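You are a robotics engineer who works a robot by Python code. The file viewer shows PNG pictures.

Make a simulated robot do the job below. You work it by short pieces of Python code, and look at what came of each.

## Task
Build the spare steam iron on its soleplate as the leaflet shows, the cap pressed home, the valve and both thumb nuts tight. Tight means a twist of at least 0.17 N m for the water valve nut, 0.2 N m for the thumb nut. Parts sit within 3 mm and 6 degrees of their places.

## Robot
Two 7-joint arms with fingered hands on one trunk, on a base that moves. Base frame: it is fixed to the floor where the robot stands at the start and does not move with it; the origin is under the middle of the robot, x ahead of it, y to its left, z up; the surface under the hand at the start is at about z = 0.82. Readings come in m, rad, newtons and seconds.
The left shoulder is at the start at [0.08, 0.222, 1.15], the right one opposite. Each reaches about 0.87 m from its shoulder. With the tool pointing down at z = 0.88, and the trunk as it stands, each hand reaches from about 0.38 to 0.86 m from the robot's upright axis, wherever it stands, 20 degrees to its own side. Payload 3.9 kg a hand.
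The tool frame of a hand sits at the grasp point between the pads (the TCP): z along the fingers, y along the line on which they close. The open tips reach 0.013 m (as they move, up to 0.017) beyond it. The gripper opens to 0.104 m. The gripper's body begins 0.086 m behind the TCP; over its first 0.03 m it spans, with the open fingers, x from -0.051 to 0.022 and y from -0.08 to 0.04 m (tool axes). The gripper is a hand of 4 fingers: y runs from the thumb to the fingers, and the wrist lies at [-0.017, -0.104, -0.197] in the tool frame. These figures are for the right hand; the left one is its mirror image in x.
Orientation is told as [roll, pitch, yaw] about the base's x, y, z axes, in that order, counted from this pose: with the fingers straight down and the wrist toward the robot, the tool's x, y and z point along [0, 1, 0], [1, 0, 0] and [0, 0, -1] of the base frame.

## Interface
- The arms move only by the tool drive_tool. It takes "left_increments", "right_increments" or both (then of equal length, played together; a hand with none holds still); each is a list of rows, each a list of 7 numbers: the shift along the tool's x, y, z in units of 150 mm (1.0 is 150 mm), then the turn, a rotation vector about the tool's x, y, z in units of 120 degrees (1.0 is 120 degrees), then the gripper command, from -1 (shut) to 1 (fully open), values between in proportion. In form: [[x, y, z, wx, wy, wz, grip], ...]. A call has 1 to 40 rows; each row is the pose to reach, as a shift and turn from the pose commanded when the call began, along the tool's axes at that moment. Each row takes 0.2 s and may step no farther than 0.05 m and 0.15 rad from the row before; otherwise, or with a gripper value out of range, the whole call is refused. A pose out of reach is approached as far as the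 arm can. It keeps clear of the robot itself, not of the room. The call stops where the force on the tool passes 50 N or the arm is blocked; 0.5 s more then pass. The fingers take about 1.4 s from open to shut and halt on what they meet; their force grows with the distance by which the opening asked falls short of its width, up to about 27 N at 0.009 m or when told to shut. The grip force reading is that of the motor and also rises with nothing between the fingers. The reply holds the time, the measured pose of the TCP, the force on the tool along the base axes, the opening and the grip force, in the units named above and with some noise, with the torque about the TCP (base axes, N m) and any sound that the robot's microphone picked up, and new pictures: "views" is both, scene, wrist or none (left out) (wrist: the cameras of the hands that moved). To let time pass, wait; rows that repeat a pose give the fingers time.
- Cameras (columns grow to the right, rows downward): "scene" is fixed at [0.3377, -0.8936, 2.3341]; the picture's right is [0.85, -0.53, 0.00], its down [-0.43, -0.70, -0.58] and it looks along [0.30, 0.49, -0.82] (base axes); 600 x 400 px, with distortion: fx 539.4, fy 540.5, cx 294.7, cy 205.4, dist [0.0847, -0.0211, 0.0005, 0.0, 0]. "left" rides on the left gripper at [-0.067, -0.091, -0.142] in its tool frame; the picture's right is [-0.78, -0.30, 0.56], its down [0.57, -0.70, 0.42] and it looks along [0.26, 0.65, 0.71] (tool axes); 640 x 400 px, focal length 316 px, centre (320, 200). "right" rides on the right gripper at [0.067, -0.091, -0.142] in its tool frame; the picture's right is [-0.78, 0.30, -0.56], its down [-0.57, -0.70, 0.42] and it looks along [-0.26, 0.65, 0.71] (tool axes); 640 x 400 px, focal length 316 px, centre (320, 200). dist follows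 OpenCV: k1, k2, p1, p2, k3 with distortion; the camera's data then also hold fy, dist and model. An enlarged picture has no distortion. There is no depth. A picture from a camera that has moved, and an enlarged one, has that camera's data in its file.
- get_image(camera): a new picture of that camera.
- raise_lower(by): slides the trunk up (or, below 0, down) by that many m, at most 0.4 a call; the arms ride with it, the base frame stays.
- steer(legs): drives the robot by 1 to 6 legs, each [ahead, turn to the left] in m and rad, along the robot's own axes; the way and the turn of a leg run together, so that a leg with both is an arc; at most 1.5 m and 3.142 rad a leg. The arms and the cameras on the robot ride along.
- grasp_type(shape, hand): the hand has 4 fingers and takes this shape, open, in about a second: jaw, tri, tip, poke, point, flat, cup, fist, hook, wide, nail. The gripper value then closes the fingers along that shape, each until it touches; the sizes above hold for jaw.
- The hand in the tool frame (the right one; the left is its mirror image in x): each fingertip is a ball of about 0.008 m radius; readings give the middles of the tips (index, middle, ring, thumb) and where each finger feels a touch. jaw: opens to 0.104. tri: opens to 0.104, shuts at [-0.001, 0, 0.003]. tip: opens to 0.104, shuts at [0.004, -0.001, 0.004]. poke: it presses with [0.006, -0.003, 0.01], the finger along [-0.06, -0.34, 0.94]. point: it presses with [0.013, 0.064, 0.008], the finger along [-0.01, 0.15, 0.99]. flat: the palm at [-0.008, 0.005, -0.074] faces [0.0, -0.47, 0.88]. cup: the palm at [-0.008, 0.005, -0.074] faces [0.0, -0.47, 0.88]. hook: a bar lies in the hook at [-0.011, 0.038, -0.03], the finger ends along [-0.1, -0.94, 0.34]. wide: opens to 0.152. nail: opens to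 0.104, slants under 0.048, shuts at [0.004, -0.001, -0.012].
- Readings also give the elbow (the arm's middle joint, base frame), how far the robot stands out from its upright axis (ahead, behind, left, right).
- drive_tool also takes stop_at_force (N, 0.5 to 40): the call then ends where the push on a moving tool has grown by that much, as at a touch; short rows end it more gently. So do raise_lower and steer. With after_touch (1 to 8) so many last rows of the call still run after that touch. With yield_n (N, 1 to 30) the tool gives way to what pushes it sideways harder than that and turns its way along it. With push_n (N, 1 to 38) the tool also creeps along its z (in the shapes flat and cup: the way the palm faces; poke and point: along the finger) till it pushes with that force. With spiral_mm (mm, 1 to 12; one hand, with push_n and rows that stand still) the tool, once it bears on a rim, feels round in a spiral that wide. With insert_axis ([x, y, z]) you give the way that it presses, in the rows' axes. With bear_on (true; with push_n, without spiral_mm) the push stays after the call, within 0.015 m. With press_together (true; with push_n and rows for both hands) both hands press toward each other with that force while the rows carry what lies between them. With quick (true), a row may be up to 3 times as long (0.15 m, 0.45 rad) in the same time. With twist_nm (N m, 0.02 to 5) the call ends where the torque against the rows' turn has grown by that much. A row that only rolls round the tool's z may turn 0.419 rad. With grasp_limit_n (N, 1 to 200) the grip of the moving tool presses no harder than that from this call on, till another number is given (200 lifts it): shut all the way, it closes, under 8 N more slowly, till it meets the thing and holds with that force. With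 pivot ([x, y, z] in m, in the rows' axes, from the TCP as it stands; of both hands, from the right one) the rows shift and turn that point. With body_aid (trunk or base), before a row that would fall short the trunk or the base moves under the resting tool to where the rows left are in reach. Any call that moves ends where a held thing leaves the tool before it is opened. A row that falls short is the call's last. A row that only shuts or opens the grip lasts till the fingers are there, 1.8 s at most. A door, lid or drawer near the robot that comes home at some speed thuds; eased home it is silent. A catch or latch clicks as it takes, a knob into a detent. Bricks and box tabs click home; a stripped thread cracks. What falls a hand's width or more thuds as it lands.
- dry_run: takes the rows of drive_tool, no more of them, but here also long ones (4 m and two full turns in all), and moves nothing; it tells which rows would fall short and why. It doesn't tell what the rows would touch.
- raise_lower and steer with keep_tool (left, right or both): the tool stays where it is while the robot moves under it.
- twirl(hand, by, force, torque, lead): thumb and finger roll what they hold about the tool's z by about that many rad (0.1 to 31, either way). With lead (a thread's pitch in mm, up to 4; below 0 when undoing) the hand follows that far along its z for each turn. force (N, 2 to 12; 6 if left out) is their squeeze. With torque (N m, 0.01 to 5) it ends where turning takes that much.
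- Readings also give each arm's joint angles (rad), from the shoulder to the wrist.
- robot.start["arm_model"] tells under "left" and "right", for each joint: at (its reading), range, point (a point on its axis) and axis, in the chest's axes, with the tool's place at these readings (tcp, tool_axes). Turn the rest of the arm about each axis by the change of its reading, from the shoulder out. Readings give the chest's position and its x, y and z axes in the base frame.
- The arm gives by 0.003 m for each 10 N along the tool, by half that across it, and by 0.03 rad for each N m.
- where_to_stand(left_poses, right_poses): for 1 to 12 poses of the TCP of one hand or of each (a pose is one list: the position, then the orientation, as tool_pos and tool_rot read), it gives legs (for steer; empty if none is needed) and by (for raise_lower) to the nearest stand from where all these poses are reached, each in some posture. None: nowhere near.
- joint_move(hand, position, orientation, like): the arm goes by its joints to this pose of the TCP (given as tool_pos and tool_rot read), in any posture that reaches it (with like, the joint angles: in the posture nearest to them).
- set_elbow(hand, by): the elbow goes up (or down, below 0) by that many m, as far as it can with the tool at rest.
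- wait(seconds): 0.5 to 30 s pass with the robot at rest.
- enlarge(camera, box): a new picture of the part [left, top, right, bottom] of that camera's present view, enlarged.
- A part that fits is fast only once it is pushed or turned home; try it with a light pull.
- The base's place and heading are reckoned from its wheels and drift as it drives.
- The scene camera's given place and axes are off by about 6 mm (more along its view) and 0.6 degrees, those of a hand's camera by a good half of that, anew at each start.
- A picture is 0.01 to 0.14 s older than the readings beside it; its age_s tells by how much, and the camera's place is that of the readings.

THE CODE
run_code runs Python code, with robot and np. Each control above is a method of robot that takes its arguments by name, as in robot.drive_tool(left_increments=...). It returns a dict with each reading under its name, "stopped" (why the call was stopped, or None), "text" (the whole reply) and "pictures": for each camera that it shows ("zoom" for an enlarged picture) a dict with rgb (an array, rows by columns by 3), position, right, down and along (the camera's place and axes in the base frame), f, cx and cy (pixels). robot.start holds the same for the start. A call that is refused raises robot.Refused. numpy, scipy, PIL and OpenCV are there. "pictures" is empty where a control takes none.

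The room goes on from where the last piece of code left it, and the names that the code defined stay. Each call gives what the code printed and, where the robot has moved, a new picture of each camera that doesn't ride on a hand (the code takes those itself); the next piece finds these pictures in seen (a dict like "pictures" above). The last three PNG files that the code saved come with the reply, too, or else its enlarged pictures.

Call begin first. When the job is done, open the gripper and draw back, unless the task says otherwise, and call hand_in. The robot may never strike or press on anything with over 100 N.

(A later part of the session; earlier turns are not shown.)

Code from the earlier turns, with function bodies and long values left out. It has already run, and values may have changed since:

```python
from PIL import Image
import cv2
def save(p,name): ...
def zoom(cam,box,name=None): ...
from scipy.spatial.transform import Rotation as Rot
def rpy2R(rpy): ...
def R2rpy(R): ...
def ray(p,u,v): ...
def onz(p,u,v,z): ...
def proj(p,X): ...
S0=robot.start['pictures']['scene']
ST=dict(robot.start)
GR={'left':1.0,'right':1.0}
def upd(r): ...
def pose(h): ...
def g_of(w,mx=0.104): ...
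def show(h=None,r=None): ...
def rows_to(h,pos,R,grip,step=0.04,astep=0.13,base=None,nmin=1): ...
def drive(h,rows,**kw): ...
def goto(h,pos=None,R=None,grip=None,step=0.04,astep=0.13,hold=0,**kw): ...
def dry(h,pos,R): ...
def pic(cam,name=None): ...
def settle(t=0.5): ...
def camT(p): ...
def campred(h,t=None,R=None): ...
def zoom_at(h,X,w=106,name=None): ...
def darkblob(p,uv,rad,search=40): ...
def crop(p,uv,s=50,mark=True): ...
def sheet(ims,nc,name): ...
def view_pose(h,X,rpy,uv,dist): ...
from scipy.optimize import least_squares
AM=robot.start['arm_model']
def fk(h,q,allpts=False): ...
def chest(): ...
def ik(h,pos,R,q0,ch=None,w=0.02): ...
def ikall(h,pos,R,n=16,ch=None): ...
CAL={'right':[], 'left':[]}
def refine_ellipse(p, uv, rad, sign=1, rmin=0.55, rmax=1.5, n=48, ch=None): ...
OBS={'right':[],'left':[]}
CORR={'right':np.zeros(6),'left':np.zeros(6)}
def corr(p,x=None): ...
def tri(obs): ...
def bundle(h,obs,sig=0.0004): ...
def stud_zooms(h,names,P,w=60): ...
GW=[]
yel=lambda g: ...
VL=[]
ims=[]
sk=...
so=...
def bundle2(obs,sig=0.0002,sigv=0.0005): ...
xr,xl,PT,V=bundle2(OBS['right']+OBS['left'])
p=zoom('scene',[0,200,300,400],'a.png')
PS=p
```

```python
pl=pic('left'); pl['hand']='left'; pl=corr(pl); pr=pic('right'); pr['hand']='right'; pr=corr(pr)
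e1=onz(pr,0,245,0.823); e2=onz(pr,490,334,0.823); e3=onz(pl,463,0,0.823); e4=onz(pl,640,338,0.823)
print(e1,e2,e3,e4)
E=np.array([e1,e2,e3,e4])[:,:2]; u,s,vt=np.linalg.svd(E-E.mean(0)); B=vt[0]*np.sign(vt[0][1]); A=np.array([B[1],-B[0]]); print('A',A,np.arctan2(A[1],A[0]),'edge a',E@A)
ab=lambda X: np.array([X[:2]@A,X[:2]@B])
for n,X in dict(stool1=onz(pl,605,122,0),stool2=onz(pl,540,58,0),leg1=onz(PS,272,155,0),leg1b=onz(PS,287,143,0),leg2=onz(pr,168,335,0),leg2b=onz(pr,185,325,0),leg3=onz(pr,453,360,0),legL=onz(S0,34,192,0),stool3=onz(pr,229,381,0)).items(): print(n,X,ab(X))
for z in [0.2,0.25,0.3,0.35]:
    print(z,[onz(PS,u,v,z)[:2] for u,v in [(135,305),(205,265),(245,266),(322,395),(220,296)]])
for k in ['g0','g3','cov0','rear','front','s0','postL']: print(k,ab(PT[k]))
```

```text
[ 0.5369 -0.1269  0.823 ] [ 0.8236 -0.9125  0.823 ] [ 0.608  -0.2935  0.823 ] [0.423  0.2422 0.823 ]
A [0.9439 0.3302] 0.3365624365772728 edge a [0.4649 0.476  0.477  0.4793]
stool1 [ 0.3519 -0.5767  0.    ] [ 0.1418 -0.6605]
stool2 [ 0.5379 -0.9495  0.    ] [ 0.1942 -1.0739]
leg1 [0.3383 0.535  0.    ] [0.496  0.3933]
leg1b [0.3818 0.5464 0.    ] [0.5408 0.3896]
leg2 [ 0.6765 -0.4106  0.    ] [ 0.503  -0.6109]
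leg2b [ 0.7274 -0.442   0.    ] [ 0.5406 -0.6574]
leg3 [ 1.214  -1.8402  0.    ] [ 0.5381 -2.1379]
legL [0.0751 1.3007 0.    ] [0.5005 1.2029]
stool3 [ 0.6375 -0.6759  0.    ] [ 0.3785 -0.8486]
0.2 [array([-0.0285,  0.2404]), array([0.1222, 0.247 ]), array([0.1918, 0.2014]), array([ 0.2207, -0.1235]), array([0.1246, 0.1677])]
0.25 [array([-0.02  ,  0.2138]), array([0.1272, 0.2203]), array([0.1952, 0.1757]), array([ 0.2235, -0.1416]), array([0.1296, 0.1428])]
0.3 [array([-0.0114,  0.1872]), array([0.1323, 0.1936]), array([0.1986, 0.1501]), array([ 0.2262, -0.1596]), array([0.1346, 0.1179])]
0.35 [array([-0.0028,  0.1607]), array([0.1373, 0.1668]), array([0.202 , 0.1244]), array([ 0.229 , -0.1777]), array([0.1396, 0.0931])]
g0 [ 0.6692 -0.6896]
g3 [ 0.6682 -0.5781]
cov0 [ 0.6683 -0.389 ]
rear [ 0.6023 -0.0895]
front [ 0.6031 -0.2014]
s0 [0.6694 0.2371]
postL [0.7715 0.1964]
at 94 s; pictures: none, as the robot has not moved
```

```python
print(dry('right',[0.40,-0.50,1.12],[0,0,-1.3]))
goto('right',[0.40,-0.50,1.12],[0,0,-1.3]); settle(); show('right')
pr=pic('right','a.png'); pr['hand']='right'; pr=corr(pr)
pl2=zoom('left',[450,0,640,130],'b.png'); pl2['hand']='left'; pl2=corr(pl2)
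```

```text
every row is in reach
right fingertips at the last pose, as now bent (base frame): [[0.427, -0.553, 1.118], [0.388, -0.5, 1.166], [0.369, -0.502, 1.174], [0.384, -0.443, 1.12]]
right t 97.0 pos [ 0.4009 -0.4991  1.121 ] rot [ 0.009  0.    -1.298] F [-0.3, 0.0, 0.3] T [0.02, 0.0, 0.03] w 0.1018 gf 0.1 | stopped: None
at 97 s; pictures: scene, a.png, b.png
```

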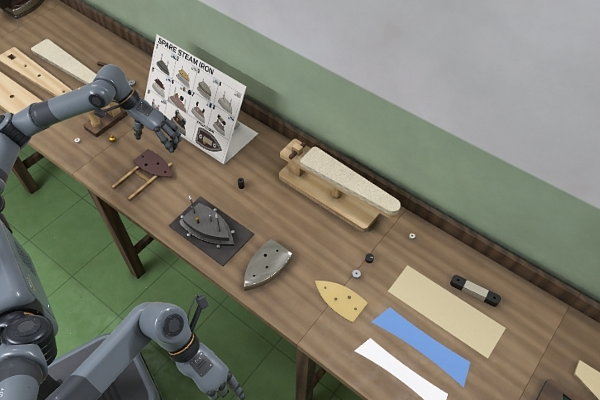

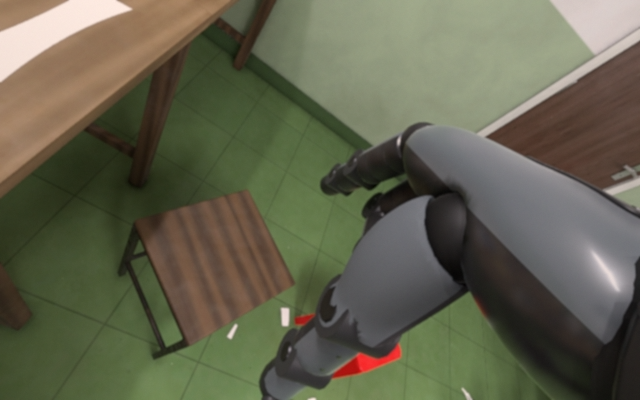

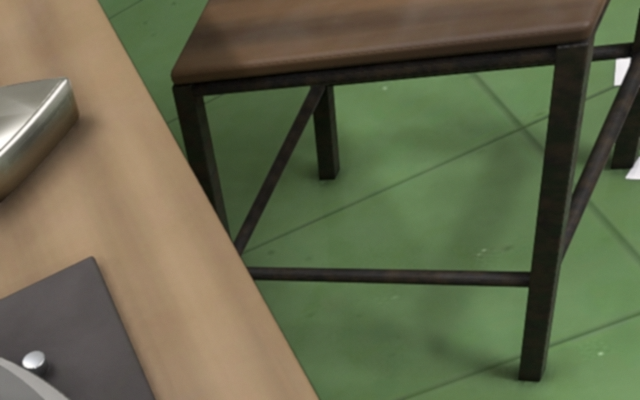

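```python
X,e=tri([(pr,(134,222)),(pl2,(173,78))]); print(X,e); X2,e=tri([(pr,(188,346)),(pl2,(590,30))]); print(X2,e)
zs=X[2]
for uv in [(134,222),(188,346),(294,284),(248,191)]: P=onz(pr,*uv,zs); print(P,ab(P))
for uv in [(121,274),(154,357),(330,378),(400,358),(137,187),(25,325)]: P=onz(pr,*uv,0); print(P,ab(P))
g=corr(GW[1])
FAR={'handle':onz(g,299,69,0.84),'spR':onz(g,151,21,0.833),'cap':onz(g,127,105,0.84),'nutR':onz(g,141,158,0.833)}
for k,v in FAR.items(): print(k,v,ab(v))
goto('right',[0.50,-0.35,1.12],[0,0,0]); show('right')
```

```text
[ 0.6456 -0.6672  0.4609] [0.0001 0.0001]
[ 0.3473 -0.5679  0.4612] [0.0009 0.0009]
[ 0.6457 -0.6672  0.4609] [ 0.3891 -0.843 ]
[ 0.3481 -0.568   0.4609] [ 0.141  -0.6511]
[ 0.248  -0.8683  0.4609] [-0.0527 -0.9015]
[ 0.5428 -0.9706  0.4609] [ 0.1918 -1.0954]
[ 0.6346 -0.6746  0.    ] [ 0.3762 -0.8463]
[ 0.3513 -0.576   0.    ] [ 0.1414 -0.6597]
[-0.2409 -0.9596  0.    ] [-0.5443 -0.8262]
[-0.5306 -1.2961  0.    ] [-0.9289 -1.0481]
[ 0.8744 -0.9225  0.    ] [ 0.5207 -1.1595]
[ 0.6766 -0.4146  0.    ] [ 0.5017 -0.6147]
handle [ 1.1912 -0.5637  0.84  ] [ 0.9382 -0.9254]
spR [ 1.1591 -0.3204  0.833 ] [ 0.9883 -0.6852]
cap [ 0.9918 -0.3143  0.84  ] [ 0.8324 -0.6243]
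nutR [ 0.9289 -0.3379  0.833 ] [ 0.7652 -0.6257]
right t 99.5 pos [ 0.5005 -0.3517  1.1192] rot [-0.002  0.006 -0.004] F [-0.1, 0.2, -0.6] T [-0.04, 0.01, 0.02] w 0.1018 gf 0.0 | stopped: None
at 99 s; pictures: scene
```

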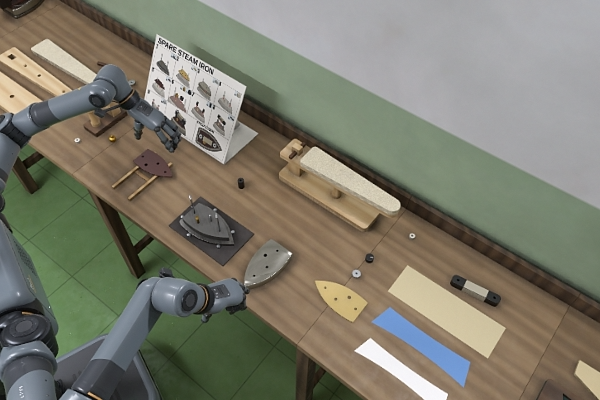

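```python
Rl=Rot.from_rotvec([-0.55,0,0]).as_matrix()@rpy2R([0,0,-1.3])
print(dry('left',[0.58,0.20,1.16],Rl)); print(dry('right',[0.56,-0.10,1.17],[0,0,0]))
goto('left',[0.58,0.20,1.16],Rl); goto('right',[0.56,-0.10,1.17],[0,0,0]); settle()
p=pic('left','a.png'); print(p['position'])
```

```text
every row is in reach
left fingertips at the last pose, as now bent (base frame): [[0.582, 0.147, 1.188], [0.604, 0.151, 1.185], [0.627, 0.159, 1.185], [0.562, 0.248, 1.129]]
every row is in reach
right fingertips at the last pose, as now bent (base frame): [[0.617, -0.088, 1.168], [0.555, -0.111, 1.215], [0.552, -0.13, 1.223], [0.499, -0.1, 1.169]]
[0.4881 0.3325 1.2455]
at 104 s; pictures: scene, a.png
```

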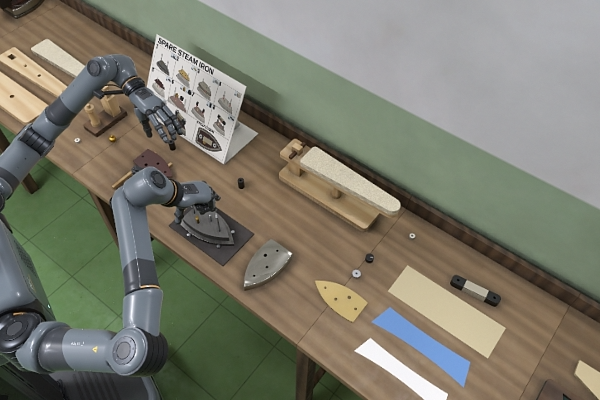

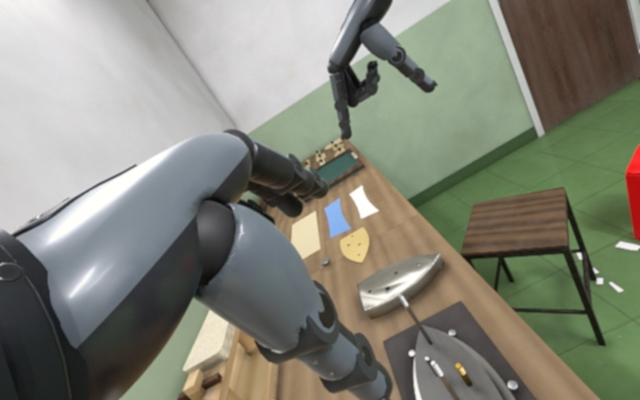

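```python
def upright(p,X,size=0.08,px=400,up=(0,0,1)):
    # virtual camera looking at X, with world up
    q=corr(p) if 'hand' in p else p; c=np.array(q['position']); d=np.array(X)-c; D=np.linalg.norm(d); d/=D
    r=np.cross(d,up); r/=np.linalg.norm(r); dn=np.cross(d,r); f=px/2/size*D
    Kv=np.array([[f,0,px/2],[0,f,px/2],[0,0,1]]); Rv=np.stack([r,dn,d],1); K=np.array([[q['f'],0,q['cx']],[0,q['f'],q['cy']],[0,0,1]]); Rc=np.stack([q['right'],q['down'],q['along']],1)
    H=Kv@Rv.T@Rc@np.linalg.inv(K)
    return dict(rgb=cv2.warpPerspective(np.asarray(q['rgb']).astype(np.uint8),H,(px,px),flags=cv2.INTER_CUBIC),position=c,right=r,down=dn,along=d,f=f,cx=px/2,cy=px/2)
def gam(im,g=0.6): return (255*(np.asarray(im)/255.)**g).astype(np.uint8)
goto('right',[0.56,-0.04,1.17],[0,0,0]); ims=[]
for w in [0.104,0.087,0.07,0.048,0.03,0.01]:
    goto('right',grip=g_of(w),hold=2); X=pose('right')[0]+[0,0,0.03]
    p=zoom_at('left',X,w=240); ims.append(gam(upright(p,X,0.08,500)['rgb']))
sheet(ims,3,'a.png')
```

```text
at 113 s; pictures: scene, a.png
```

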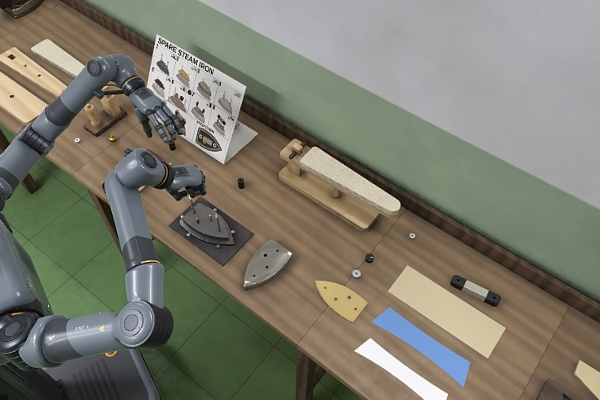

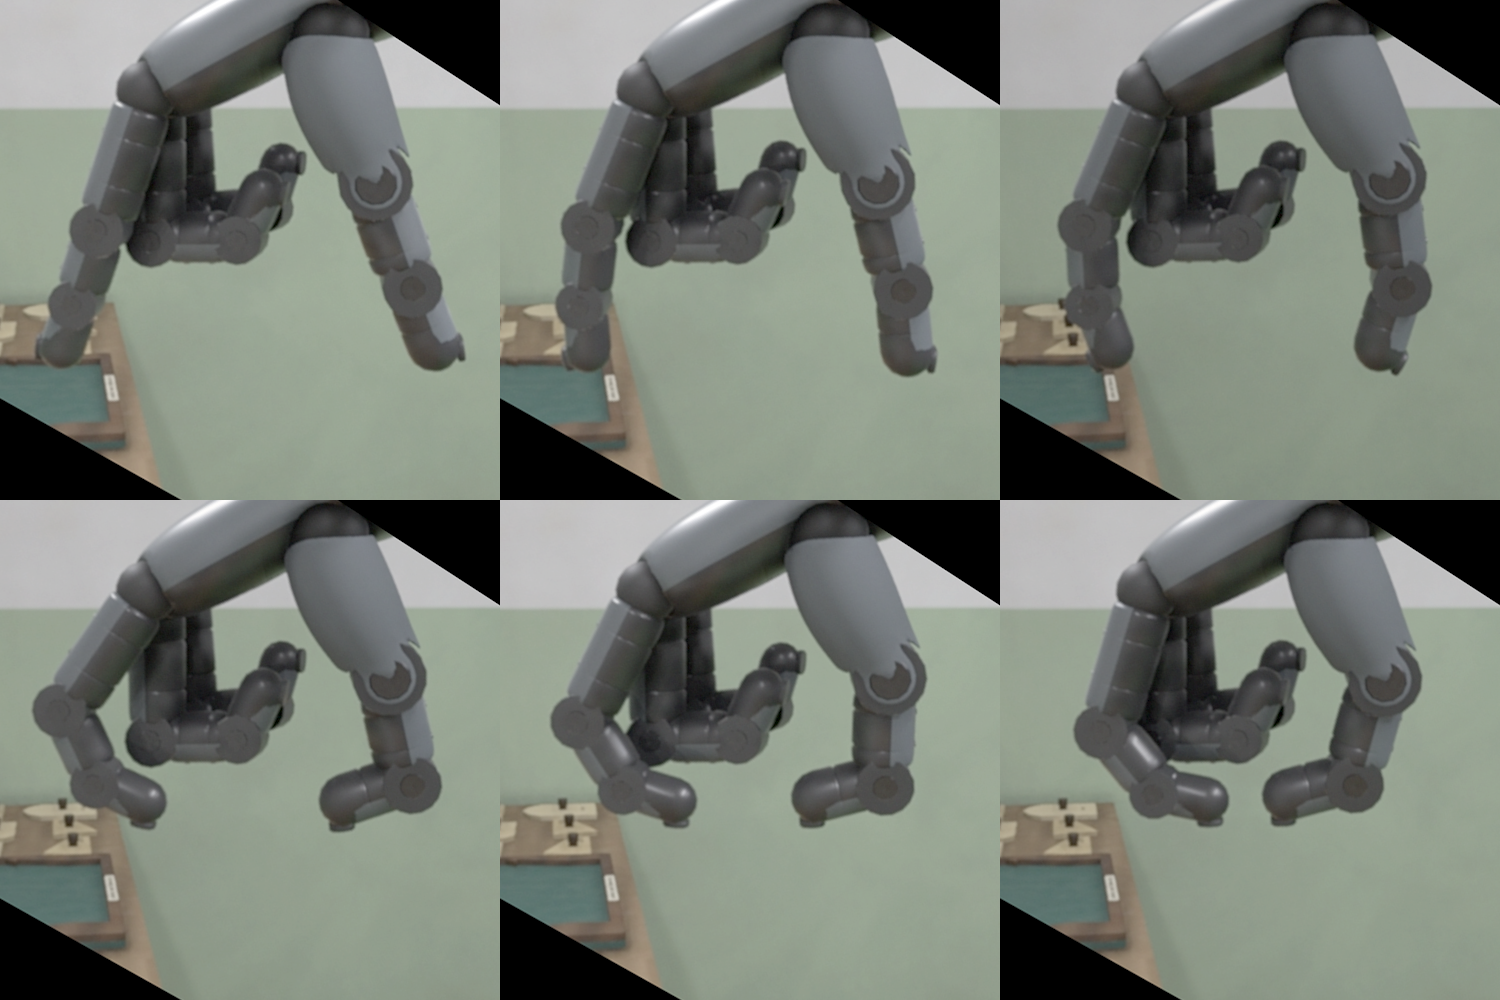

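```python
TH=np.arctan2(A[1],A[0])
def margin(h,q):
    rg=np.array(AM[h]['range']); return np.minimum(q-rg[:,0],rg[:,1]-q)
QR=np.array([1.16,1.0,-1.16,1.97,0.83,-1.31,0.8]); QL=np.array([0.5,1.3,0.2,2.0,1.2,-1.6,0.7])
def test(stand,items,dz=0):
    a0,b0,hd=stand
    for n,h,(a,b,z),rpy in items:
        d=Rot.from_euler('z',-hd).apply([a-a0,b-b0,z]); R=Rot.from_euler('z',-hd).as_matrix()@rpy2R(rpy)
        q,e1,e2=ik(h,d,R,QR if h=='right' else QL,ch=(np.array([0,0,1.146+dz]),np.eye(3)))
        print(f'{n:10s}{h:6s}',d.round(2),'err',round(e1,3),round(e2,2),'q',q.round(2),'marg',margin(h,q).min().round(2))
H=np.pi/2
items=[('gas0','right',(0.668,-0.60,0.835),[0,0,H]),('gas0b','right',(0.668,-0.60,0.835),[0,0,0]),('gas1','right',(0.53,-0.62,0.835),[0,0,0]),('gas1b','right',(0.53,-0.62,0.835),[0,0,-H]),('gaspick','right',(0.457,-0.62,0.825),[0,0,H]),('gasput','right',(0.603,-0.12,0.97),[0,0,0]),('gasput','right',(0.603,-0.12,0.87),[0,0,0]),
('cover','left',(0.61,-0.39,0.84),[0,0,-H]),('cover','right',(0.61,-0.39,0.84),[0,0,-H]),('covput','left',(0.603,-0.15,0.99),[0,0,0]),('covput','left',(0.603,-0.15,0.85),[0,0,0]),('skirt','left',(0.67,0.19,0.84),[0,0,0]),
('cap','right',(0.83,-0.62,0.835),[0,0,0]),('nutR','right',(0.765,-0.625,0.83),[0,0,0]),('postR','left',(0.80,-0.12,0.84),[0,0,-0.3]),('postL','left',(0.77,0.2,0.84),[0,0,0.3]),('valve','left',(0.67,0.39,0.835),[0,0,0.5]),('spL','left',(0.585,0.49,0.83),[0,0,0.8])]
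test((0.08,-0.30,0),items)
far=[('handle','right',(0.938,-0.925,0.84),[0,0,0]),('handle','right',(0.938,-0.925,0.84),[0,-0.3,0]),('handle','right',(0.938,-0.925,0.84),[-0.3,0,0]),('spR','right',(0.988,-0.685,0.83),[0,0,0]),('spR','right',(0.988,-0.685,0.83),[0,0,-0.3])]
for st in [(0.24,-0.33,0),(0.28,-0.33,0)]:
  for dz in [0,-0.08]:
    print(st,dz); test(st,far,dz)
```

```text
gas0      right  [ 0.59 -0.3   0.84] err 0.0 0.0 q [ 0.79  1.08 -0.72  1.36  1.91 -1.37 -1.3 ] marg 0.64
gas0b     right  [ 0.59 -0.3   0.84] err 0.0 0.0 q [ 0.5   1.31 -0.81  1.99  0.71 -0.93  0.98] marg 0.53
gas1      right  [ 0.45 -0.32  0.84] err 0.0 0.0 q [-0.2   1.76 -0.42  2.38  0.47 -0.69  1.35] marg 0.14
gas1b     right  [ 0.45 -0.32  0.84] err 0.0 0.0 q [ 1.19  1.4  -1.61  2.29  1.07 -1.73  2.79] marg 0.21
gaspick   right  [ 0.38 -0.32  0.82] err 0.0 0.0 q [-0.21  1.61 -0.09  2.13  2.1  -1.05 -1.31] marg 0.38
gasput    right  [0.52 0.18 0.97] err 0.0 0.0 q [ 1.85  0.35 -1.61  1.71  1.16 -1.33  1.85] marg 0.67
gasput    right  [0.52 0.18 0.87] err 0.0 0.0 q [ 1.56  0.25 -1.62  1.63  0.87 -1.36  1.87] marg 0.65
cover     left   [ 0.53 -0.09  0.84] err 0.0 0.0 q [ 1.07  0.56 -1.11  1.65  1.45 -1.01 -0.43] marg 0.87
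cover     right  [ 0.53 -0.09  0.84] err 0.0 0.0 q [ 1.83  0.53 -1.99  1.73  1.72 -1.52  2.99] marg 0.01
covput    left   [0.52 0.15 0.99] err 0.0 0.0 q [ 1.01  1.34 -0.96  2.39  0.93 -1.38  1.33] marg 0.13
covput    left   [0.52 0.15 0.85] err 0.0 0.0 q [ 0.54  1.05 -0.9   2.24  0.44 -1.33  1.23] marg 0.27
skirt     left   [0.59 0.49 0.84] err 0.0 0.0 q [ 0.17  1.15 -0.17  1.64  1.02 -0.97  0.22] marg 0.87
cap       right  [ 0.75 -0.32  0.84] err 0.0 0.0 q [ 0.92  0.88 -0.93  1.19  0.94 -0.87  0.55] marg 1.13
nutR      right  [ 0.68 -0.32  0.83] err 0.0 0.0 q [ 0.78  1.11 -0.95  1.55  0.88 -0.86  0.75] marg 0.96
postR     left   [0.72 0.18 0.84] err 0.0 0.0 q [ 0.96  0.84 -1.02  1.41  0.95 -0.89  0.53] marg 1.1
postL     left   [0.69 0.5  0.84] err 0.0 0.0 q [ 0.61  0.98 -0.48  1.21  0.81 -0.98  0.5 ] marg 1.02
valve     left   [0.59 0.69 0.84] err 0.0 0.0 q [ 0.44  1.13 -0.26  0.99  1.   -0.9   0.27] marg 0.96
spL       left   [0.5  0.79 0.83] err 0.0 0.0 q [ 0.36  1.27 -0.34  0.86  1.1  -0.8   0.43] marg 0.82
(0.24, -0.33, 0) 0
handle    right  [ 0.7  -0.6   0.84] err 0.004 0.02 q [ 1.06  0.92 -0.79  0.36  1.59 -0.86 -0.53] marg 0.33
handle    right  [ 0.7  -0.6   0.84] err 0.0 0.0 q [ 0.65  1.1  -0.52  0.9   1.57 -0.56 -0.41] marg 0.87
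handle    right  [ 0.7  -0.6   0.84] err 0.0 0.0 q [ 0.82  1.06 -0.79  0.89  1.07 -0.76 -0.05] marg 0.85
spR       right  [ 0.75 -0.36  0.83] err 0.0 0.0 q [ 0.89  0.9  -0.88  1.14  0.99 -0.85  0.45] marg 1.11
spR       right  [ 0.75 -0.36  0.83] err 0.0 0.0 q [ 0.93  0.9  -0.99  1.17  0.8  -0.94  0.91] marg 1.06
(0.24, -0.33, 0) -0.08
handle    right  [ 0.7  -0.6   0.84] err 0.0 0.0 q [ 1.07  1.02 -0.64  0.54  1.41 -1.02 -0.4 ] marg 0.51
handle    right  [ 0.7  -0.6   0.84] err 0.0 0.0 q [ 0.61  1.15 -0.32  1.05  1.38 -0.73 -0.26] marg 1.01
handle    right  [ 0.7  -0.6   0.84] err 0.0 0.0 q [ 0.9   1.18 -0.79  1.01  1.13 -0.89 -0.03] marg 0.98
spR       right  [ 0.75 -0.36  0.83] err 0.0 0.0 q [ 1.03  1.04 -0.97  1.25  1.12 -0.94  0.49] marg 1.07
spR       right  [ 0.75 -0.36  0.83] err 0.0 0.0 q [ 1.09  1.04 -1.1   1.29  0.96 -1.02  0.92] marg 0.99
(0.28, -0.33, 0) 0
handle    right  [ 0.66 -0.6   0.84] err 0.0 0.0 q [ 0.72  1.13 -0.58  0.89  1.43 -0.88 -0.27] marg 0.85
handle    right  [ 0.66 -0.6   0.84] err 0.0 0.0 q [ 0.44  1.25 -0.5   1.16  1.56 -0.48 -0.26] marg 1.13
handle    right  [ 0.66 -0.6   0.84] err 0.0 0.0 q [ 0.67  1.24 -0.79  1.18  1.05 -0.73  0.12] marg 1.14
spR       right  [ 0.71 -0.36  0.83] err 0.0 0.0 q [ 0.8   1.06 -0.92  1.4   0.96 -0.84  0.6 ] marg 1.12
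spR       right  [ 0.71 -0.36  0.83] err 0.0 0.0 q [ 0.85  1.05 -1.02  1.42  0.77 -0.96  1.04] marg 1.05
(0.28, -0.33, 0) -0.08
handle    right  [ 0.66 -0.6   0.84] err 0.0 0.0 q [ 0.75  1.2  -0.48  1.    1.38 -1.03 -0.2 ] marg 0.96
handle    right  [ 0.66 -0.6   0.84] err 0.0 0.0 q [ 0.4   1.29 -0.28  1.27  1.43 -0.66 -0.15] marg 1.24
handle    right  [ 0.66 -0.6   0.84] err 0.0 0.0 q [ 0.75  1.36 -0.78  1.27  1.15 -0.85  0.1 ] marg 1.15
spR       right  [ 0.71 -0.36  0.83] err 0.0 0.0 q [ 0.96  1.19 -0.99  1.5   1.11 -0.92  0.61] marg 1.02
spR       right  [ 0.71 -0.36  0.83] err 0.0 0.0 q [ 1.03  1.19 -1.11  1.53  0.94 -1.03  1.04] marg 0.98
at 113 s; pictures: none, as the robot has not moved
```

```python
upd(robot.grasp_type(shape='jaw',hand='right')); GR['right']=1.0
goto('right',[0.50,-0.22,1.15],[0,0,0.3]); goto('left',[0.50,0.25,1.15],[0,0,-0.3])
r=upd(robot.steer(legs=[[0,-1.007],[0.267,0],[0,1.344]])); print(r['text'])
```

```text
time: 126.7
left_tool_pos: [0.5436, 0.1678, 1.1498]
left_tool_rot: [-0.005, 0.006, 0.019]
left_ft_force: [0.2, 0.0, 0.0]
left_torque: [0.01, 0.02, 0.01]
left_grip_width: 0.1037
left_finger_force: 0.0
left_shape: jaw
left_fingertips: [[-0.012, 0.0592, 0.0029], [0.0108, 0.0599, 0.0041], [0.0352, 0.0603, 0.0005], [0.0005, -0.0599, 0.0018]]
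left_joint angles: [0.709, 1.606, -0.14, 2.248, 1.627, -1.389, 0.621]
left_elbow: [0.1395, 0.2985, 1.201]
right_tool_pos: [0.6909, -0.2765, 1.1523]
right_tool_rot: [-0.001, -0.006, 0.625]
right_ft_force: [0.4, 0.1, 0.3]
right_torque: [0.03, 0.04, 0.03]
right_grip_width: 0.0964
right_finger_force: 0.1
right_shape: jaw
right_fingertips: [[0.0118, 0.0574, 0.0033], [-0.0103, 0.0596, 0.0035], [-0.0347, 0.0596, 0.0004], [0.0013, -0.06, 0.0015]]
right_joint angles: [1.431, 1.777, -0.927, 2.314, 1.703, -1.187, 0.693]
right_elbow: [0.4375, -0.6408, 1.2641]
trunk travel left (down, up): [-0.605, 0.335]
robot x, y, heading: [0.1465, -0.2244, 0.319]
stands out: [0.58, 0.242, 0.566, 0.562]
chest position: [0.1477, -0.2246, 1.1517]
chest axes: [[0.9499, 0.3127, 0.0], [-0.3127, 0.9499, 0.0003], [0.0001, -0.0003, 1.0]]
at 127 s; pictures: scene
```

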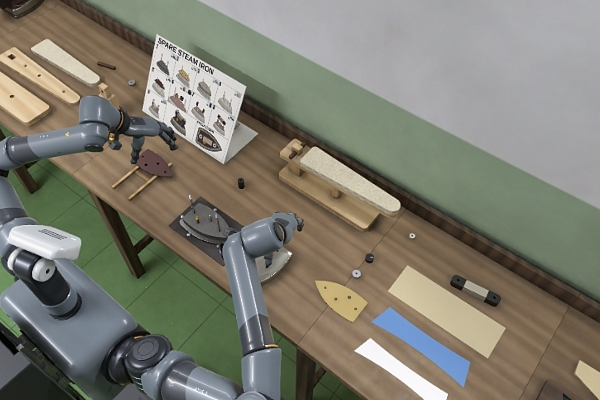

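```python
def TY(y): return [0,0,TH+y]
def overlay(p,pts,col=(255,0,0)):
    q=corr(p) if 'hand' in p else p
    im=np.array(p['rgb']).astype(np.uint8).copy()
    for X in pts:
        u,v=proj(q,X)
        if 0<=u<im.shape[1] and 0<=v<im.shape[0]: cv2.drawMarker(im,(int(round(u)),int(round(v))),col,cv2.MARKER_CROSS,7,1)
    return im
RAD={'cov0':0.0033,'cov1':0.005,'cov2':0.004,'cov3':0.0037,'g0':0.0033,'g1':0.0052,'g2':0.0045,'g3':0.004}
def meas_holes(h,names,P=None,w=106,search=60):
    out={}; ims=[]
    for n in names:
        X=(P or PT)[n]; p=zoom_at(h,X,w=w); q=corr(p); uv=proj(q,X); rad=RAD[n]*p['f']/((X-q['position'])@q['along'])
        b=darkblob(p,uv,rad,search)
        if b is None: continue
        e=refine_ellipse(p,b['uv'],rad,ch=yel); out[n]=(p,e['uv'],onz(q,*e['uv'],X[2]),e)
        im=np.array(p['rgb']).astype(np.uint8).copy(); cv2.ellipse(im,e['e'],(255,0,0),1); ims.append(crop({'rgb':im},e['uv'],50))
    return out,ims
def fit2d(P,Q):
    P=np.array(P)[:,:2];Q=np.array(Q)[:,:2]; a=P-P.mean(0); b=Q-Q.mean(0)
    th=np.arctan2((a[:,0]*b[:,1]-a[:,1]*b[:,0]).sum(),(a*b).sum()); M=np.array([[np.cos(th),-np.sin(th)],[np.sin(th),np.cos(th)]]); t=Q.mean(0)-M@P.mean(0)
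    return th,M,t,Q-(P@M.T+t)
gc=(PT['g0']+PT['g3'])/2; cc=(PT['cov0']+PT['cov3'])/2
t,R=view_pose('right',cc,TY(0.2),(190,280),0.36); goto('right',t,R); settle(1)
m1,i1=meas_holes('right',['cov0','cov1','cov2','cov3'])
t,R=view_pose('right',gc,TY(0.2),(190,280),0.36); goto('right',t,R); settle(1)
m2,i2=meas_holes('right',['g0','g1','g2','g3'])
sheet(i1+i2,8,'a.png'); m={**m1,**m2}
for n in m: print(n,m[n][2]-PT[n],m[n][3]['ax'].max()/m[n][0]['f']*((PT[n]-m[n][0]['position'])@m[n][0]['along']))
th,M,tt,res=fit2d([PT[n] for n in m],[m[n][2] for n in m]); print(th,tt,res*1000)
```

```text
cov0 [0.0049 0.0052 0.    ] 0.007481581822174995
cov1 [0.0047 0.0051 0.    ] 0.011364554522838929
cov2 [0.0048 0.0049 0.    ] 0.009328107020428028
cov3 [0.0048 0.0047 0.    ] 0.008883730867578384
g0 [0.0081 0.0056 0.    ] 0.007883031232724665
g1 [0.0079 0.0057 0.    ] 0.010964340809121374
g2 [0.0076 0.0059 0.    ] 0.009733326398324907
g3 [0.0073 0.0059 0.    ] 0.008554831069407843
0.010597731822765608 [ 0.0034 -0.0029] [[-0.0834  0.0436]
 [-0.1908  0.3088]
 [-0.4409  0.3121]
 [-0.5439  0.6519]
 [ 0.132  -0.6925]
 [ 0.3637 -0.6523]
 [ 0.2797 -0.0259]
 [ 0.4836  0.0542]]
at 136 s; pictures: scene, a.png
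```

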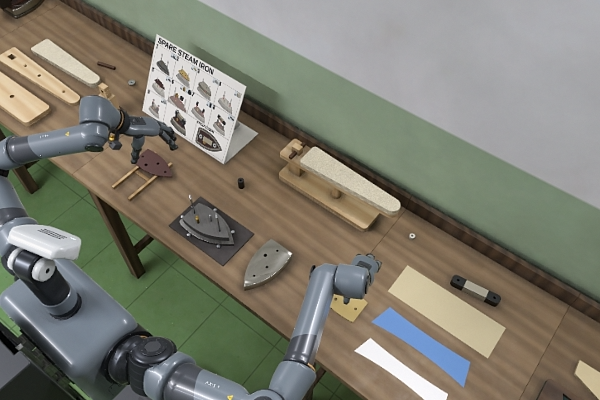

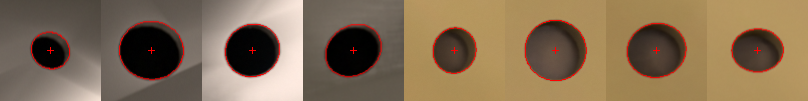

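```python
PT.pop('mat2',None)
for k,v in FAR.items(): PT[k]=v
def remap(th,M,tt):
    global TH,A,B,A3,B3
    for k in PT: PT[k]=np.r_[M@PT[k][:2]+tt,PT[k][2]]
    TH+=th; A=np.array([np.cos(TH),np.sin(TH)]); B=np.array([-A[1],A[0]]); A3=np.r_[A,0]; B3=np.r_[B,0]
TH=0.345; remap(th,M,tt)
for n in m: PT[n]=m[n][2]
def W(a,b,z): return a*A3+b*B3+np.array([0,0,z])
t,R=view_pose('right',W(0.5,-0.55,0.823),TY(0.3),(190,280),0.36); print(t); goto('right',t,R); settle(1)
pe=pic('right','a.png'); pe['hand']='right'
p=zoom_at('right',W(0.475,-0.56,0.823),w=200,name='b.png'); pe2=p
p=zoom_at('right',PT['g0']-0.04*A3,w=106,name='c.png'); pg=p
for k in ['g0','g3','rear','front','cov0','cov3']: print(k,ab(PT[k]))
```

```text
[ 0.6652 -0.388   1.0219]
g0 [ 0.6655 -0.6998]
g3 [ 0.666  -0.5878]
rear [ 0.6037 -0.0985]
front [ 0.6036 -0.2104]
cov0 [ 0.6671 -0.3984]
cov3 [ 0.5544 -0.3978]
at 143 s; pictures: scene, a.png, b.png, c.png
```

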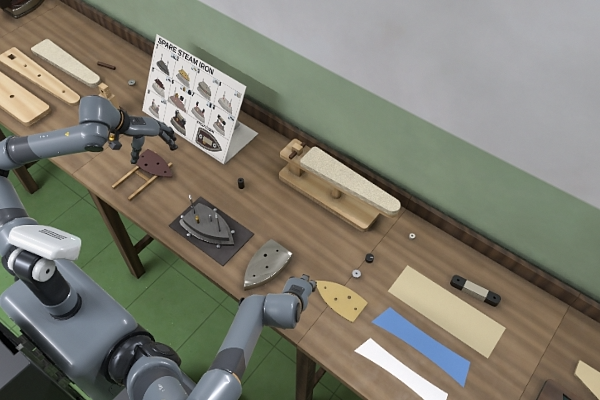

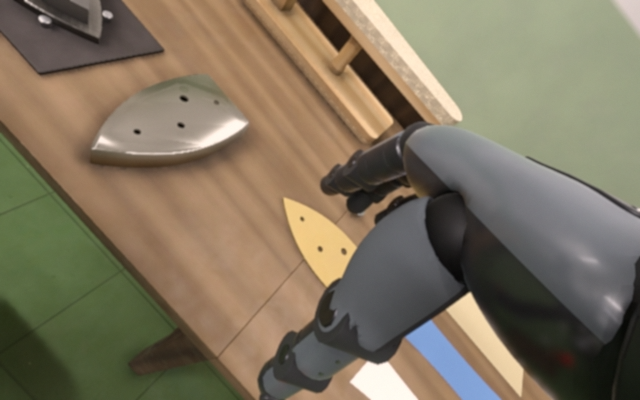

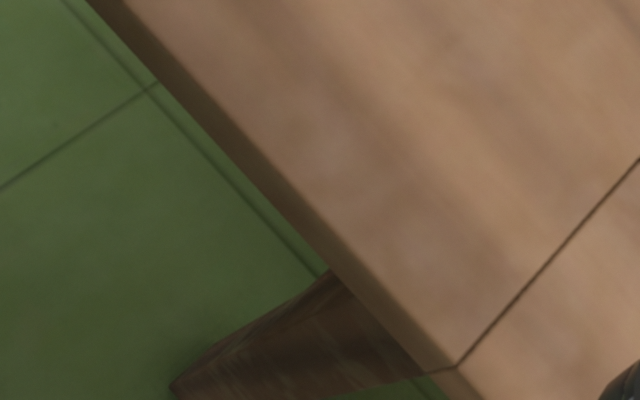

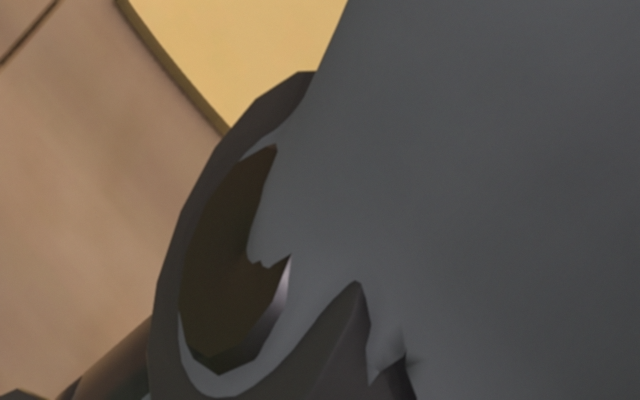

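```python
q=corr(pe2)
for uv in [(112,0),(285,183),(456,367),(640,157)]: print(ab(onz(q,*uv,0.823)))
q=corr(pg); P=onz(q,176,70,0.8257); 
for dz in [0.002,0.003,0.004]: print(dz,proj(q,P-[0,0,dz]))
upd(robot.grasp_type(shape='tri',hand='right')); GR['right']=1.0
gax=(PT['g3']-PT['g0']); gax[2]=0; gax/=np.linalg.norm(gax)
c=PT['g0']+gax*0.088
print(dry('right',[c[0],c[1],0.87],TY(H)))
goto('right',[c[0],c[1],0.95],TY(H),grip=g_of(0.036)); goto('right',[c[0],c[1],0.858],TY(H),step=0.025); settle(); show('right'); print(ST['right_fingertips'])
r=goto('right',[c[0],c[1],0.828],TY(H),step=0.002,stop_at_force=3); print(r['text'])
pic('right','a.png')
```

```text
[ 0.4714 -0.4772]
[ 0.472  -0.5513]
[ 0.472  -0.6275]
[ 0.5635 -0.6278]
0.002 [170.8365  72.6094]
0.003 [168.295   73.7897]
0.004 [165.7622  74.966 ]
every row is in reach
right fingertips at the last pose, as now bent (base frame): [[0.805, -0.29, 0.867], [0.826, -0.28, 0.866], [0.867, -0.336, 0.922], [0.857, -0.396, 0.869]]
right t 150.3 pos [ 0.8377 -0.3414  0.8571] rot [0.    0.002 1.932] F [0.3, 0.1, 0.1] T [0.0, 0.0, 0.0] w 0.0348 gf 0.0 | stopped: None
[[0.0088, 0.0259, 0.0039], [-0.0119, 0.0255, 0.0031], [-0.03, -0.007, -0.0542], [-0.0001, -0.0265, 0.003]]
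STOPPED: stopped in row 15 (right hand): the force on the tool changed by as much as was asked; the commanded pose now lies on the row's line, as far along as the tool got
time: 153.8
left_tool_pos: [0.5445, 0.1675, 1.1508]
left_tool_rot: [-0.005, 0.005, 0.016]
left_ft_force: [-0.5, -0.7, 0.0]
left_torque: [-0.01, -0.03, -0.01]
left_grip_width: 0.1037
left_finger_force: 0.0
left_shape: jaw
left_fingertips: [[-0.012, 0.0592, 0.0029], [0.0108, 0.0599, 0.0041], [0.0352, 0.0603, 0.0005], [0.0005, -0.0599, 0.0018]]
left_joint angles: [0.71, 1.606, -0.14, 2.248, 1.628, -1.391, 0.621]
left_elbow: [0.1411, 0.3008, 1.2021]
right_tool_pos: [0.8368, -0.3418, 0.8323]
right_tool_rot: [0.0, 0.002, 1.923]
right_ft_force: [0.6, -0.9, 0.9]
right_torque: [-0.04, 0.01, -0.03]
right_grip_width: 0.0349
right_finger_force: 0.1
right_shape: tri
right_fingertips: [[0.0088, 0.0259, 0.0039], [-0.0119, 0.0255, 0.0031], [-0.03, -0.007, -0.0542], [0.0002, -0.0271, 0.003]]
right_touch: [-, -, -, [0.0041, -0.0307, 0.0133]]
right_joint angles: [0.915, 0.955, -0.761, 1.054, 1.89, -1.471, -1.466]
right_elbow: [0.5537, -0.5259, 1.0843]
right joints allow a turn about the tool's z of: [4.189, -0.524]
trunk travel left (down, up): [-0.605, 0.335]
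robot x, y, heading: [0.1465, -0.2243, 0.319]
stands out: [0.679, 0.242, 0.567, 0.486]
chest position: [0.1487, -0.2249, 1.1529]
chest axes: [[0.9501, 0.3119, 0.0], [-0.3119, 0.9501, -0.0001], [0.0, 0.0001, 1.0]]
stopped in row 15 (right hand): the force on the tool changed by as much as was asked; the commanded pose now lies on the row's line, as far along as the tool got
at 154 s; pictures: scene, a.png
```

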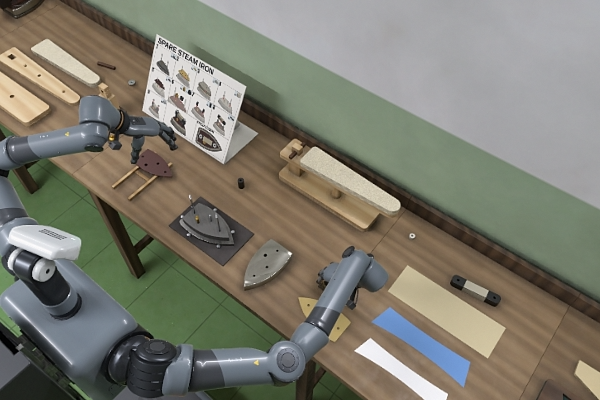

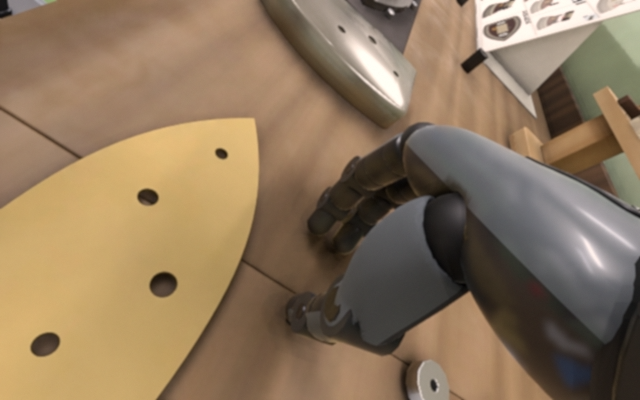

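```python
p=pic('right'); p['hand']='right'; q=corr(p)
for n,uv in zip(['g3','g2','g1'],[(221,153),(148,197),(163,285)]): pass
G=[onz(q,*uv,0.824) for uv in [(221,153),(148,197),(163,285),(45,344),(255,118)]]
for g in G: print(g,ab(g))
t0,R=pose('right'); goto('right',t0+[0,0,0.10],R,step=0.02); settle(); show('right')
zoom('scene',[270,240,420,350],'a.png'); pic('right','b.png')
```

```text
[ 0.7528 -0.3412  0.824 ] [ 0.5869 -0.582 ]
[ 0.7575 -0.3895  0.824 ] [ 0.5745 -0.6289]
[ 0.7952 -0.4082  0.824 ] [ 0.6033 -0.6595]
[ 0.7881 -0.4482  0.824 ] [ 0.5827 -0.6945]
[ 0.7409 -0.3023  0.824 ] [ 0.5893 -0.5413]
right t 155.7 pos [ 0.8369 -0.3412  0.9322] rot [-0.001  0.001  1.923] F [-0.6, -0.4, 0.6] T [0.02, -0.02, -0.01] w 0.0349 gf 0.1 | stopped: None
at 156 s; pictures: scene, a.png, b.png
```

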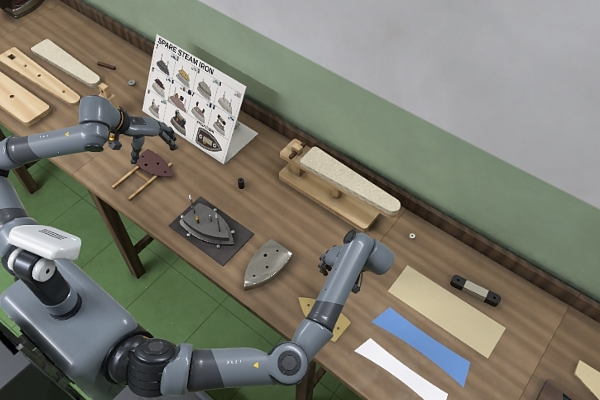

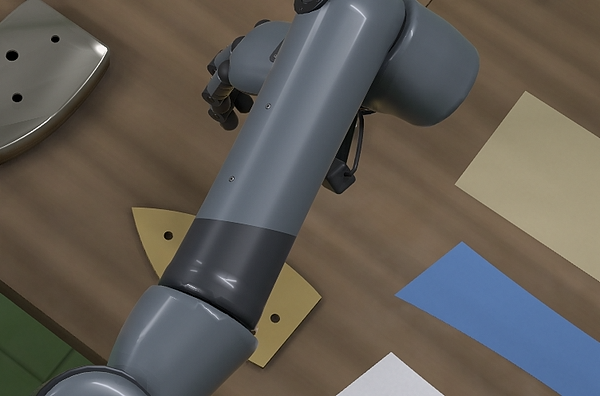

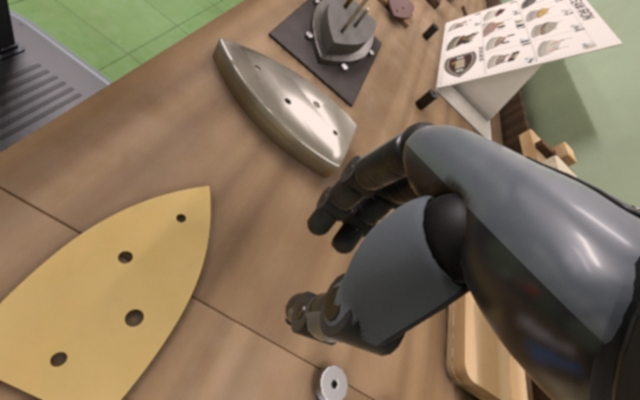

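```python
plow=p
for n,g in zip(['g3','g2','g1','g0'],G): PT[n]=g
m,ims=meas_holes('right',['g0','g1','g2','g3'],w=130); sheet(ims,4,'a.png')
for n,uv in zip(['g3','g2','g1','g0'],[(221,153),(148,197),(163,285),(45,344)]):
    rad=RAD[n]*315.5/((PT[n]-plow['position'])@plow['along']); e=refine_ellipse(plow,uv,rad,ch=yel,rmin=0.5)
    X,er=tri([(corr(plow),e['uv']),(corr(m[n][0]),m[n][1])]); print(n,e['uv'],X,er*1000,m[n][2]); PT[n]=X
print(np.linalg.norm(PT['g3']-PT['g0']))
gax=(PT['g3']-PT['g0']); gax[2]=0; gax/=np.linalg.norm(gax); gy=np.arctan2(gax[1],gax[0]); print(gy-TH)
c=PT['g0']+gax*0.088
goto('right',[c[0],c[1],0.90],[0,0,gy]); goto('right',[c[0],c[1],0.845],[0,0,gy],step=0.02); settle()
p=pic('right'); p['hand']='right'; Image.fromarray(overlay(p,[PT['g%d'%i] for i in range(4)])).save('b.png')
```

```text
g3 [220.8233 153.173 ] [ 0.7505 -0.3353  0.8158] [0.543 0.543] [ 0.7527 -0.3386  0.824 ]
g2 [147.4064 196.9505] [ 0.754  -0.3845  0.8119] [0.7577 0.7577] [ 0.757  -0.3869  0.824 ]
g1 [162.9414 284.2618] [ 0.7932 -0.4008  0.7975] [0.2102 0.2102] [ 0.7946 -0.4052  0.824 ]
g0 [ 44.9693 344.0405] [ 0.7877 -0.4468  0.8221] [1.3841 1.3841] [ 0.7878 -0.4454  0.824 ]
0.11773948580543309
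1.537741636826885
at 158 s; pictures: scene, a.png, b.png
```

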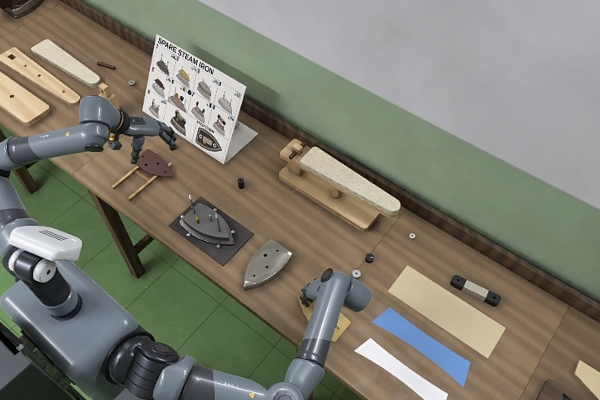

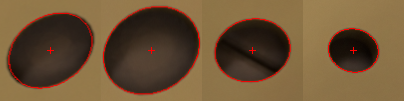

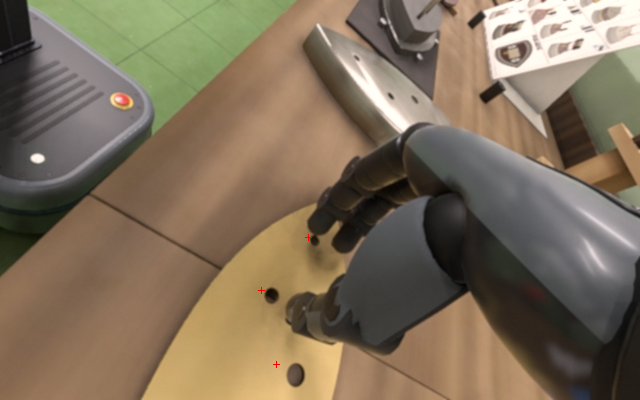

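```python
q=corr(p)
for n,uv in [('g2',(272,296)),('g1',(296,375))]:
    X=onz(q,*uv,0.824); z=zoom_at('right',X,w=106); qz=corr(z); u=proj(qz,X); rad=RAD[n]*z['f']/((X-z['position'])@z['along']); e=refine_ellipse(z,u,rad,ch=yel)
    print(n,onz(qz,*e['uv'],0.824),m[n][2],tri([(qz,e['uv']),(corr(m[n][0]),m[n][1])]))
print(plow['position'],m['g0'][0]['position'],plow['along'],m['g0'][0]['along'])
for n in m: PT[n]=m[n][2]
gax=(PT['g3']-PT['g0']); gax[2]=0; gax/=np.linalg.norm(gax); gy=np.arctan2(gax[1],gax[0]); c=PT['g0']+gax*0.088
goto('right',[c[0],c[1],0.843],[0,0,gy])
r=goto('right',[c[0],c[1],0.828],[0,0,gy],step=0.001,stop_at_force=3); show('right'); print(r.get('right_touch'))
settle(); show('right'); print(ST.get('right_touch'))
p=pic('right','a.png')
```

```text
g2 [ 0.7587 -0.388   0.824 ] [ 0.757  -0.3869  0.824 ] (array([ 0.7579, -0.3882,  0.8259]), array([0.0009, 0.0009]))
g1 [ 0.7964 -0.4065  0.824 ] [ 0.7946 -0.4052  0.824 ] (array([ 0.7951, -0.4065,  0.8262]), array([0.001, 0.001]))
[ 0.8063 -0.4492  0.9756] [ 0.8063 -0.4478  1.0745] [ 0.0252  0.6974 -0.7163] [ 0.0241  0.699  -0.7148]
STOPPED: stopped in row 10 (right hand): the force on the tool changed by as much as was asked; the commanded pose now lies on the row's line, as far along as the tool got
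right t 161.3 pos [ 0.7598 -0.3634  0.8371] rot [0.002 0.003 1.888] F [0.5, -0.2, -0.1] T [-0.02, 0.0, 0.0] w 0.0349 gf 0.1 | stopped: stopped in row 10 (right hand): the force on the tool changed by as much as was asked; the commanded pose now lies on the row's line, as far along as the tool got
[None, None, None, [0.004, -0.0306, 0.0132]]
right t 161.9 pos [ 0.7598 -0.3634  0.8372] rot [-0.006 -0.003  1.887] F [0.5, -0.4, 1.0] T [0.01, -0.03, -0.01] w 0.0349 gf 0.0 | stopped: None
[None, None, None, [0.004, -0.0308, 0.0123]]
at 162 s; pictures: scene, a.png
```

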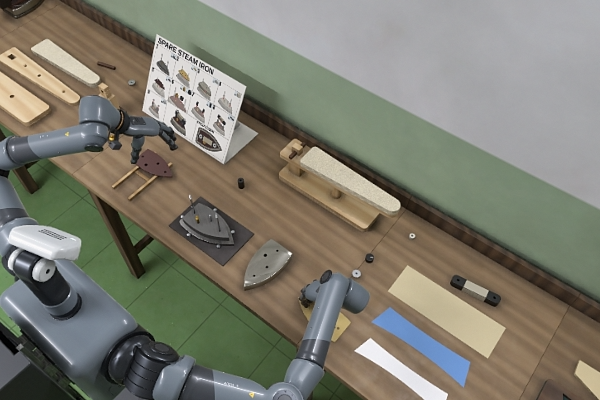

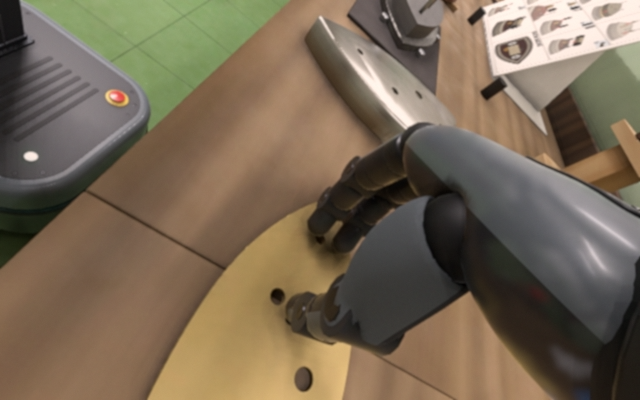

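```python
t0,R=pose('right'); print(ab(t0))
Rt=Rot.from_rotvec(-0.02*np.array([np.sin(gy),-np.cos(gy),0])).as_matrix()
Rg=Rt@rpy2R([0,0,gy]); print('finger side z',(Rg@np.array([0,0.026,0]))[2])
r=goto('right',t0,Rg,hold=5,push_n=5); show('right'); print(r.get('right_touch'))
t0,R=pose('right'); tgt=W(0.56,-0.585,t0[2]); R1=Rot.from_euler('z',-0.7).as_matrix()@Rg
r=goto('right',tgt,R1,step=0.005,astep=0.05,push_n=5); show('right'); print(r.get('right_touch'))
p=pic('right','a.png')
```

```text
[ 0.5857 -0.6052]
finger side z -0.00051996533402666
right t 163.2 pos [ 0.7597 -0.3632  0.8372] rot [0.002 0.02  1.884] F [0.5, 0.7, 3.5] T [0.08, 0.06, 0.01] w 0.036 gf 0.1 | stopped: None
[[0.0135, 0.0271, 0.0127], None, None, None]
right t 166.5 pos [ 0.7291 -0.353   0.8384] rot [-0.004  0.017  1.187] F [1.0, -0.3, 5.5] T [0.14, 0.02, -0.03] w 0.0349 gf 0.0 | stopped: None
[[0.0128, 0.0267, 0.0123], None, None, None]
at 167 s; pictures: scene, a.png
```

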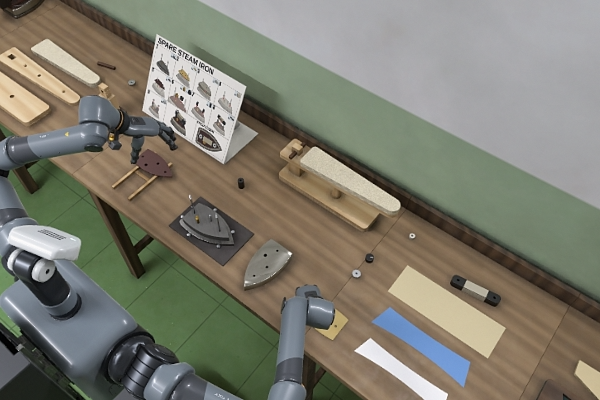

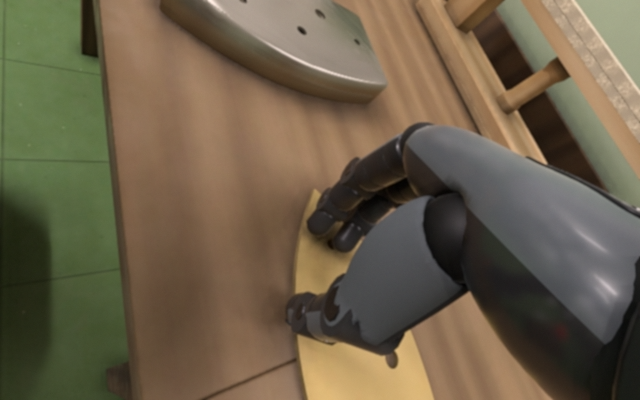

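```python
t0,R=pose('right'); goto('right',t0+[0,0,0.05],R,step=0.015)
t,R=view_pose('right',W(0.57,-0.62,0.824),TY(0.0),(190,300),0.30); print(t,ab(t)); goto('right',t,R); settle(1)
p=pic('right','a.png'); p['hand']='right'
```

```text
[ 0.7697 -0.4131  0.9693] [ 0.5777 -0.6553]
at 171 s; pictures: scene, a.png
```

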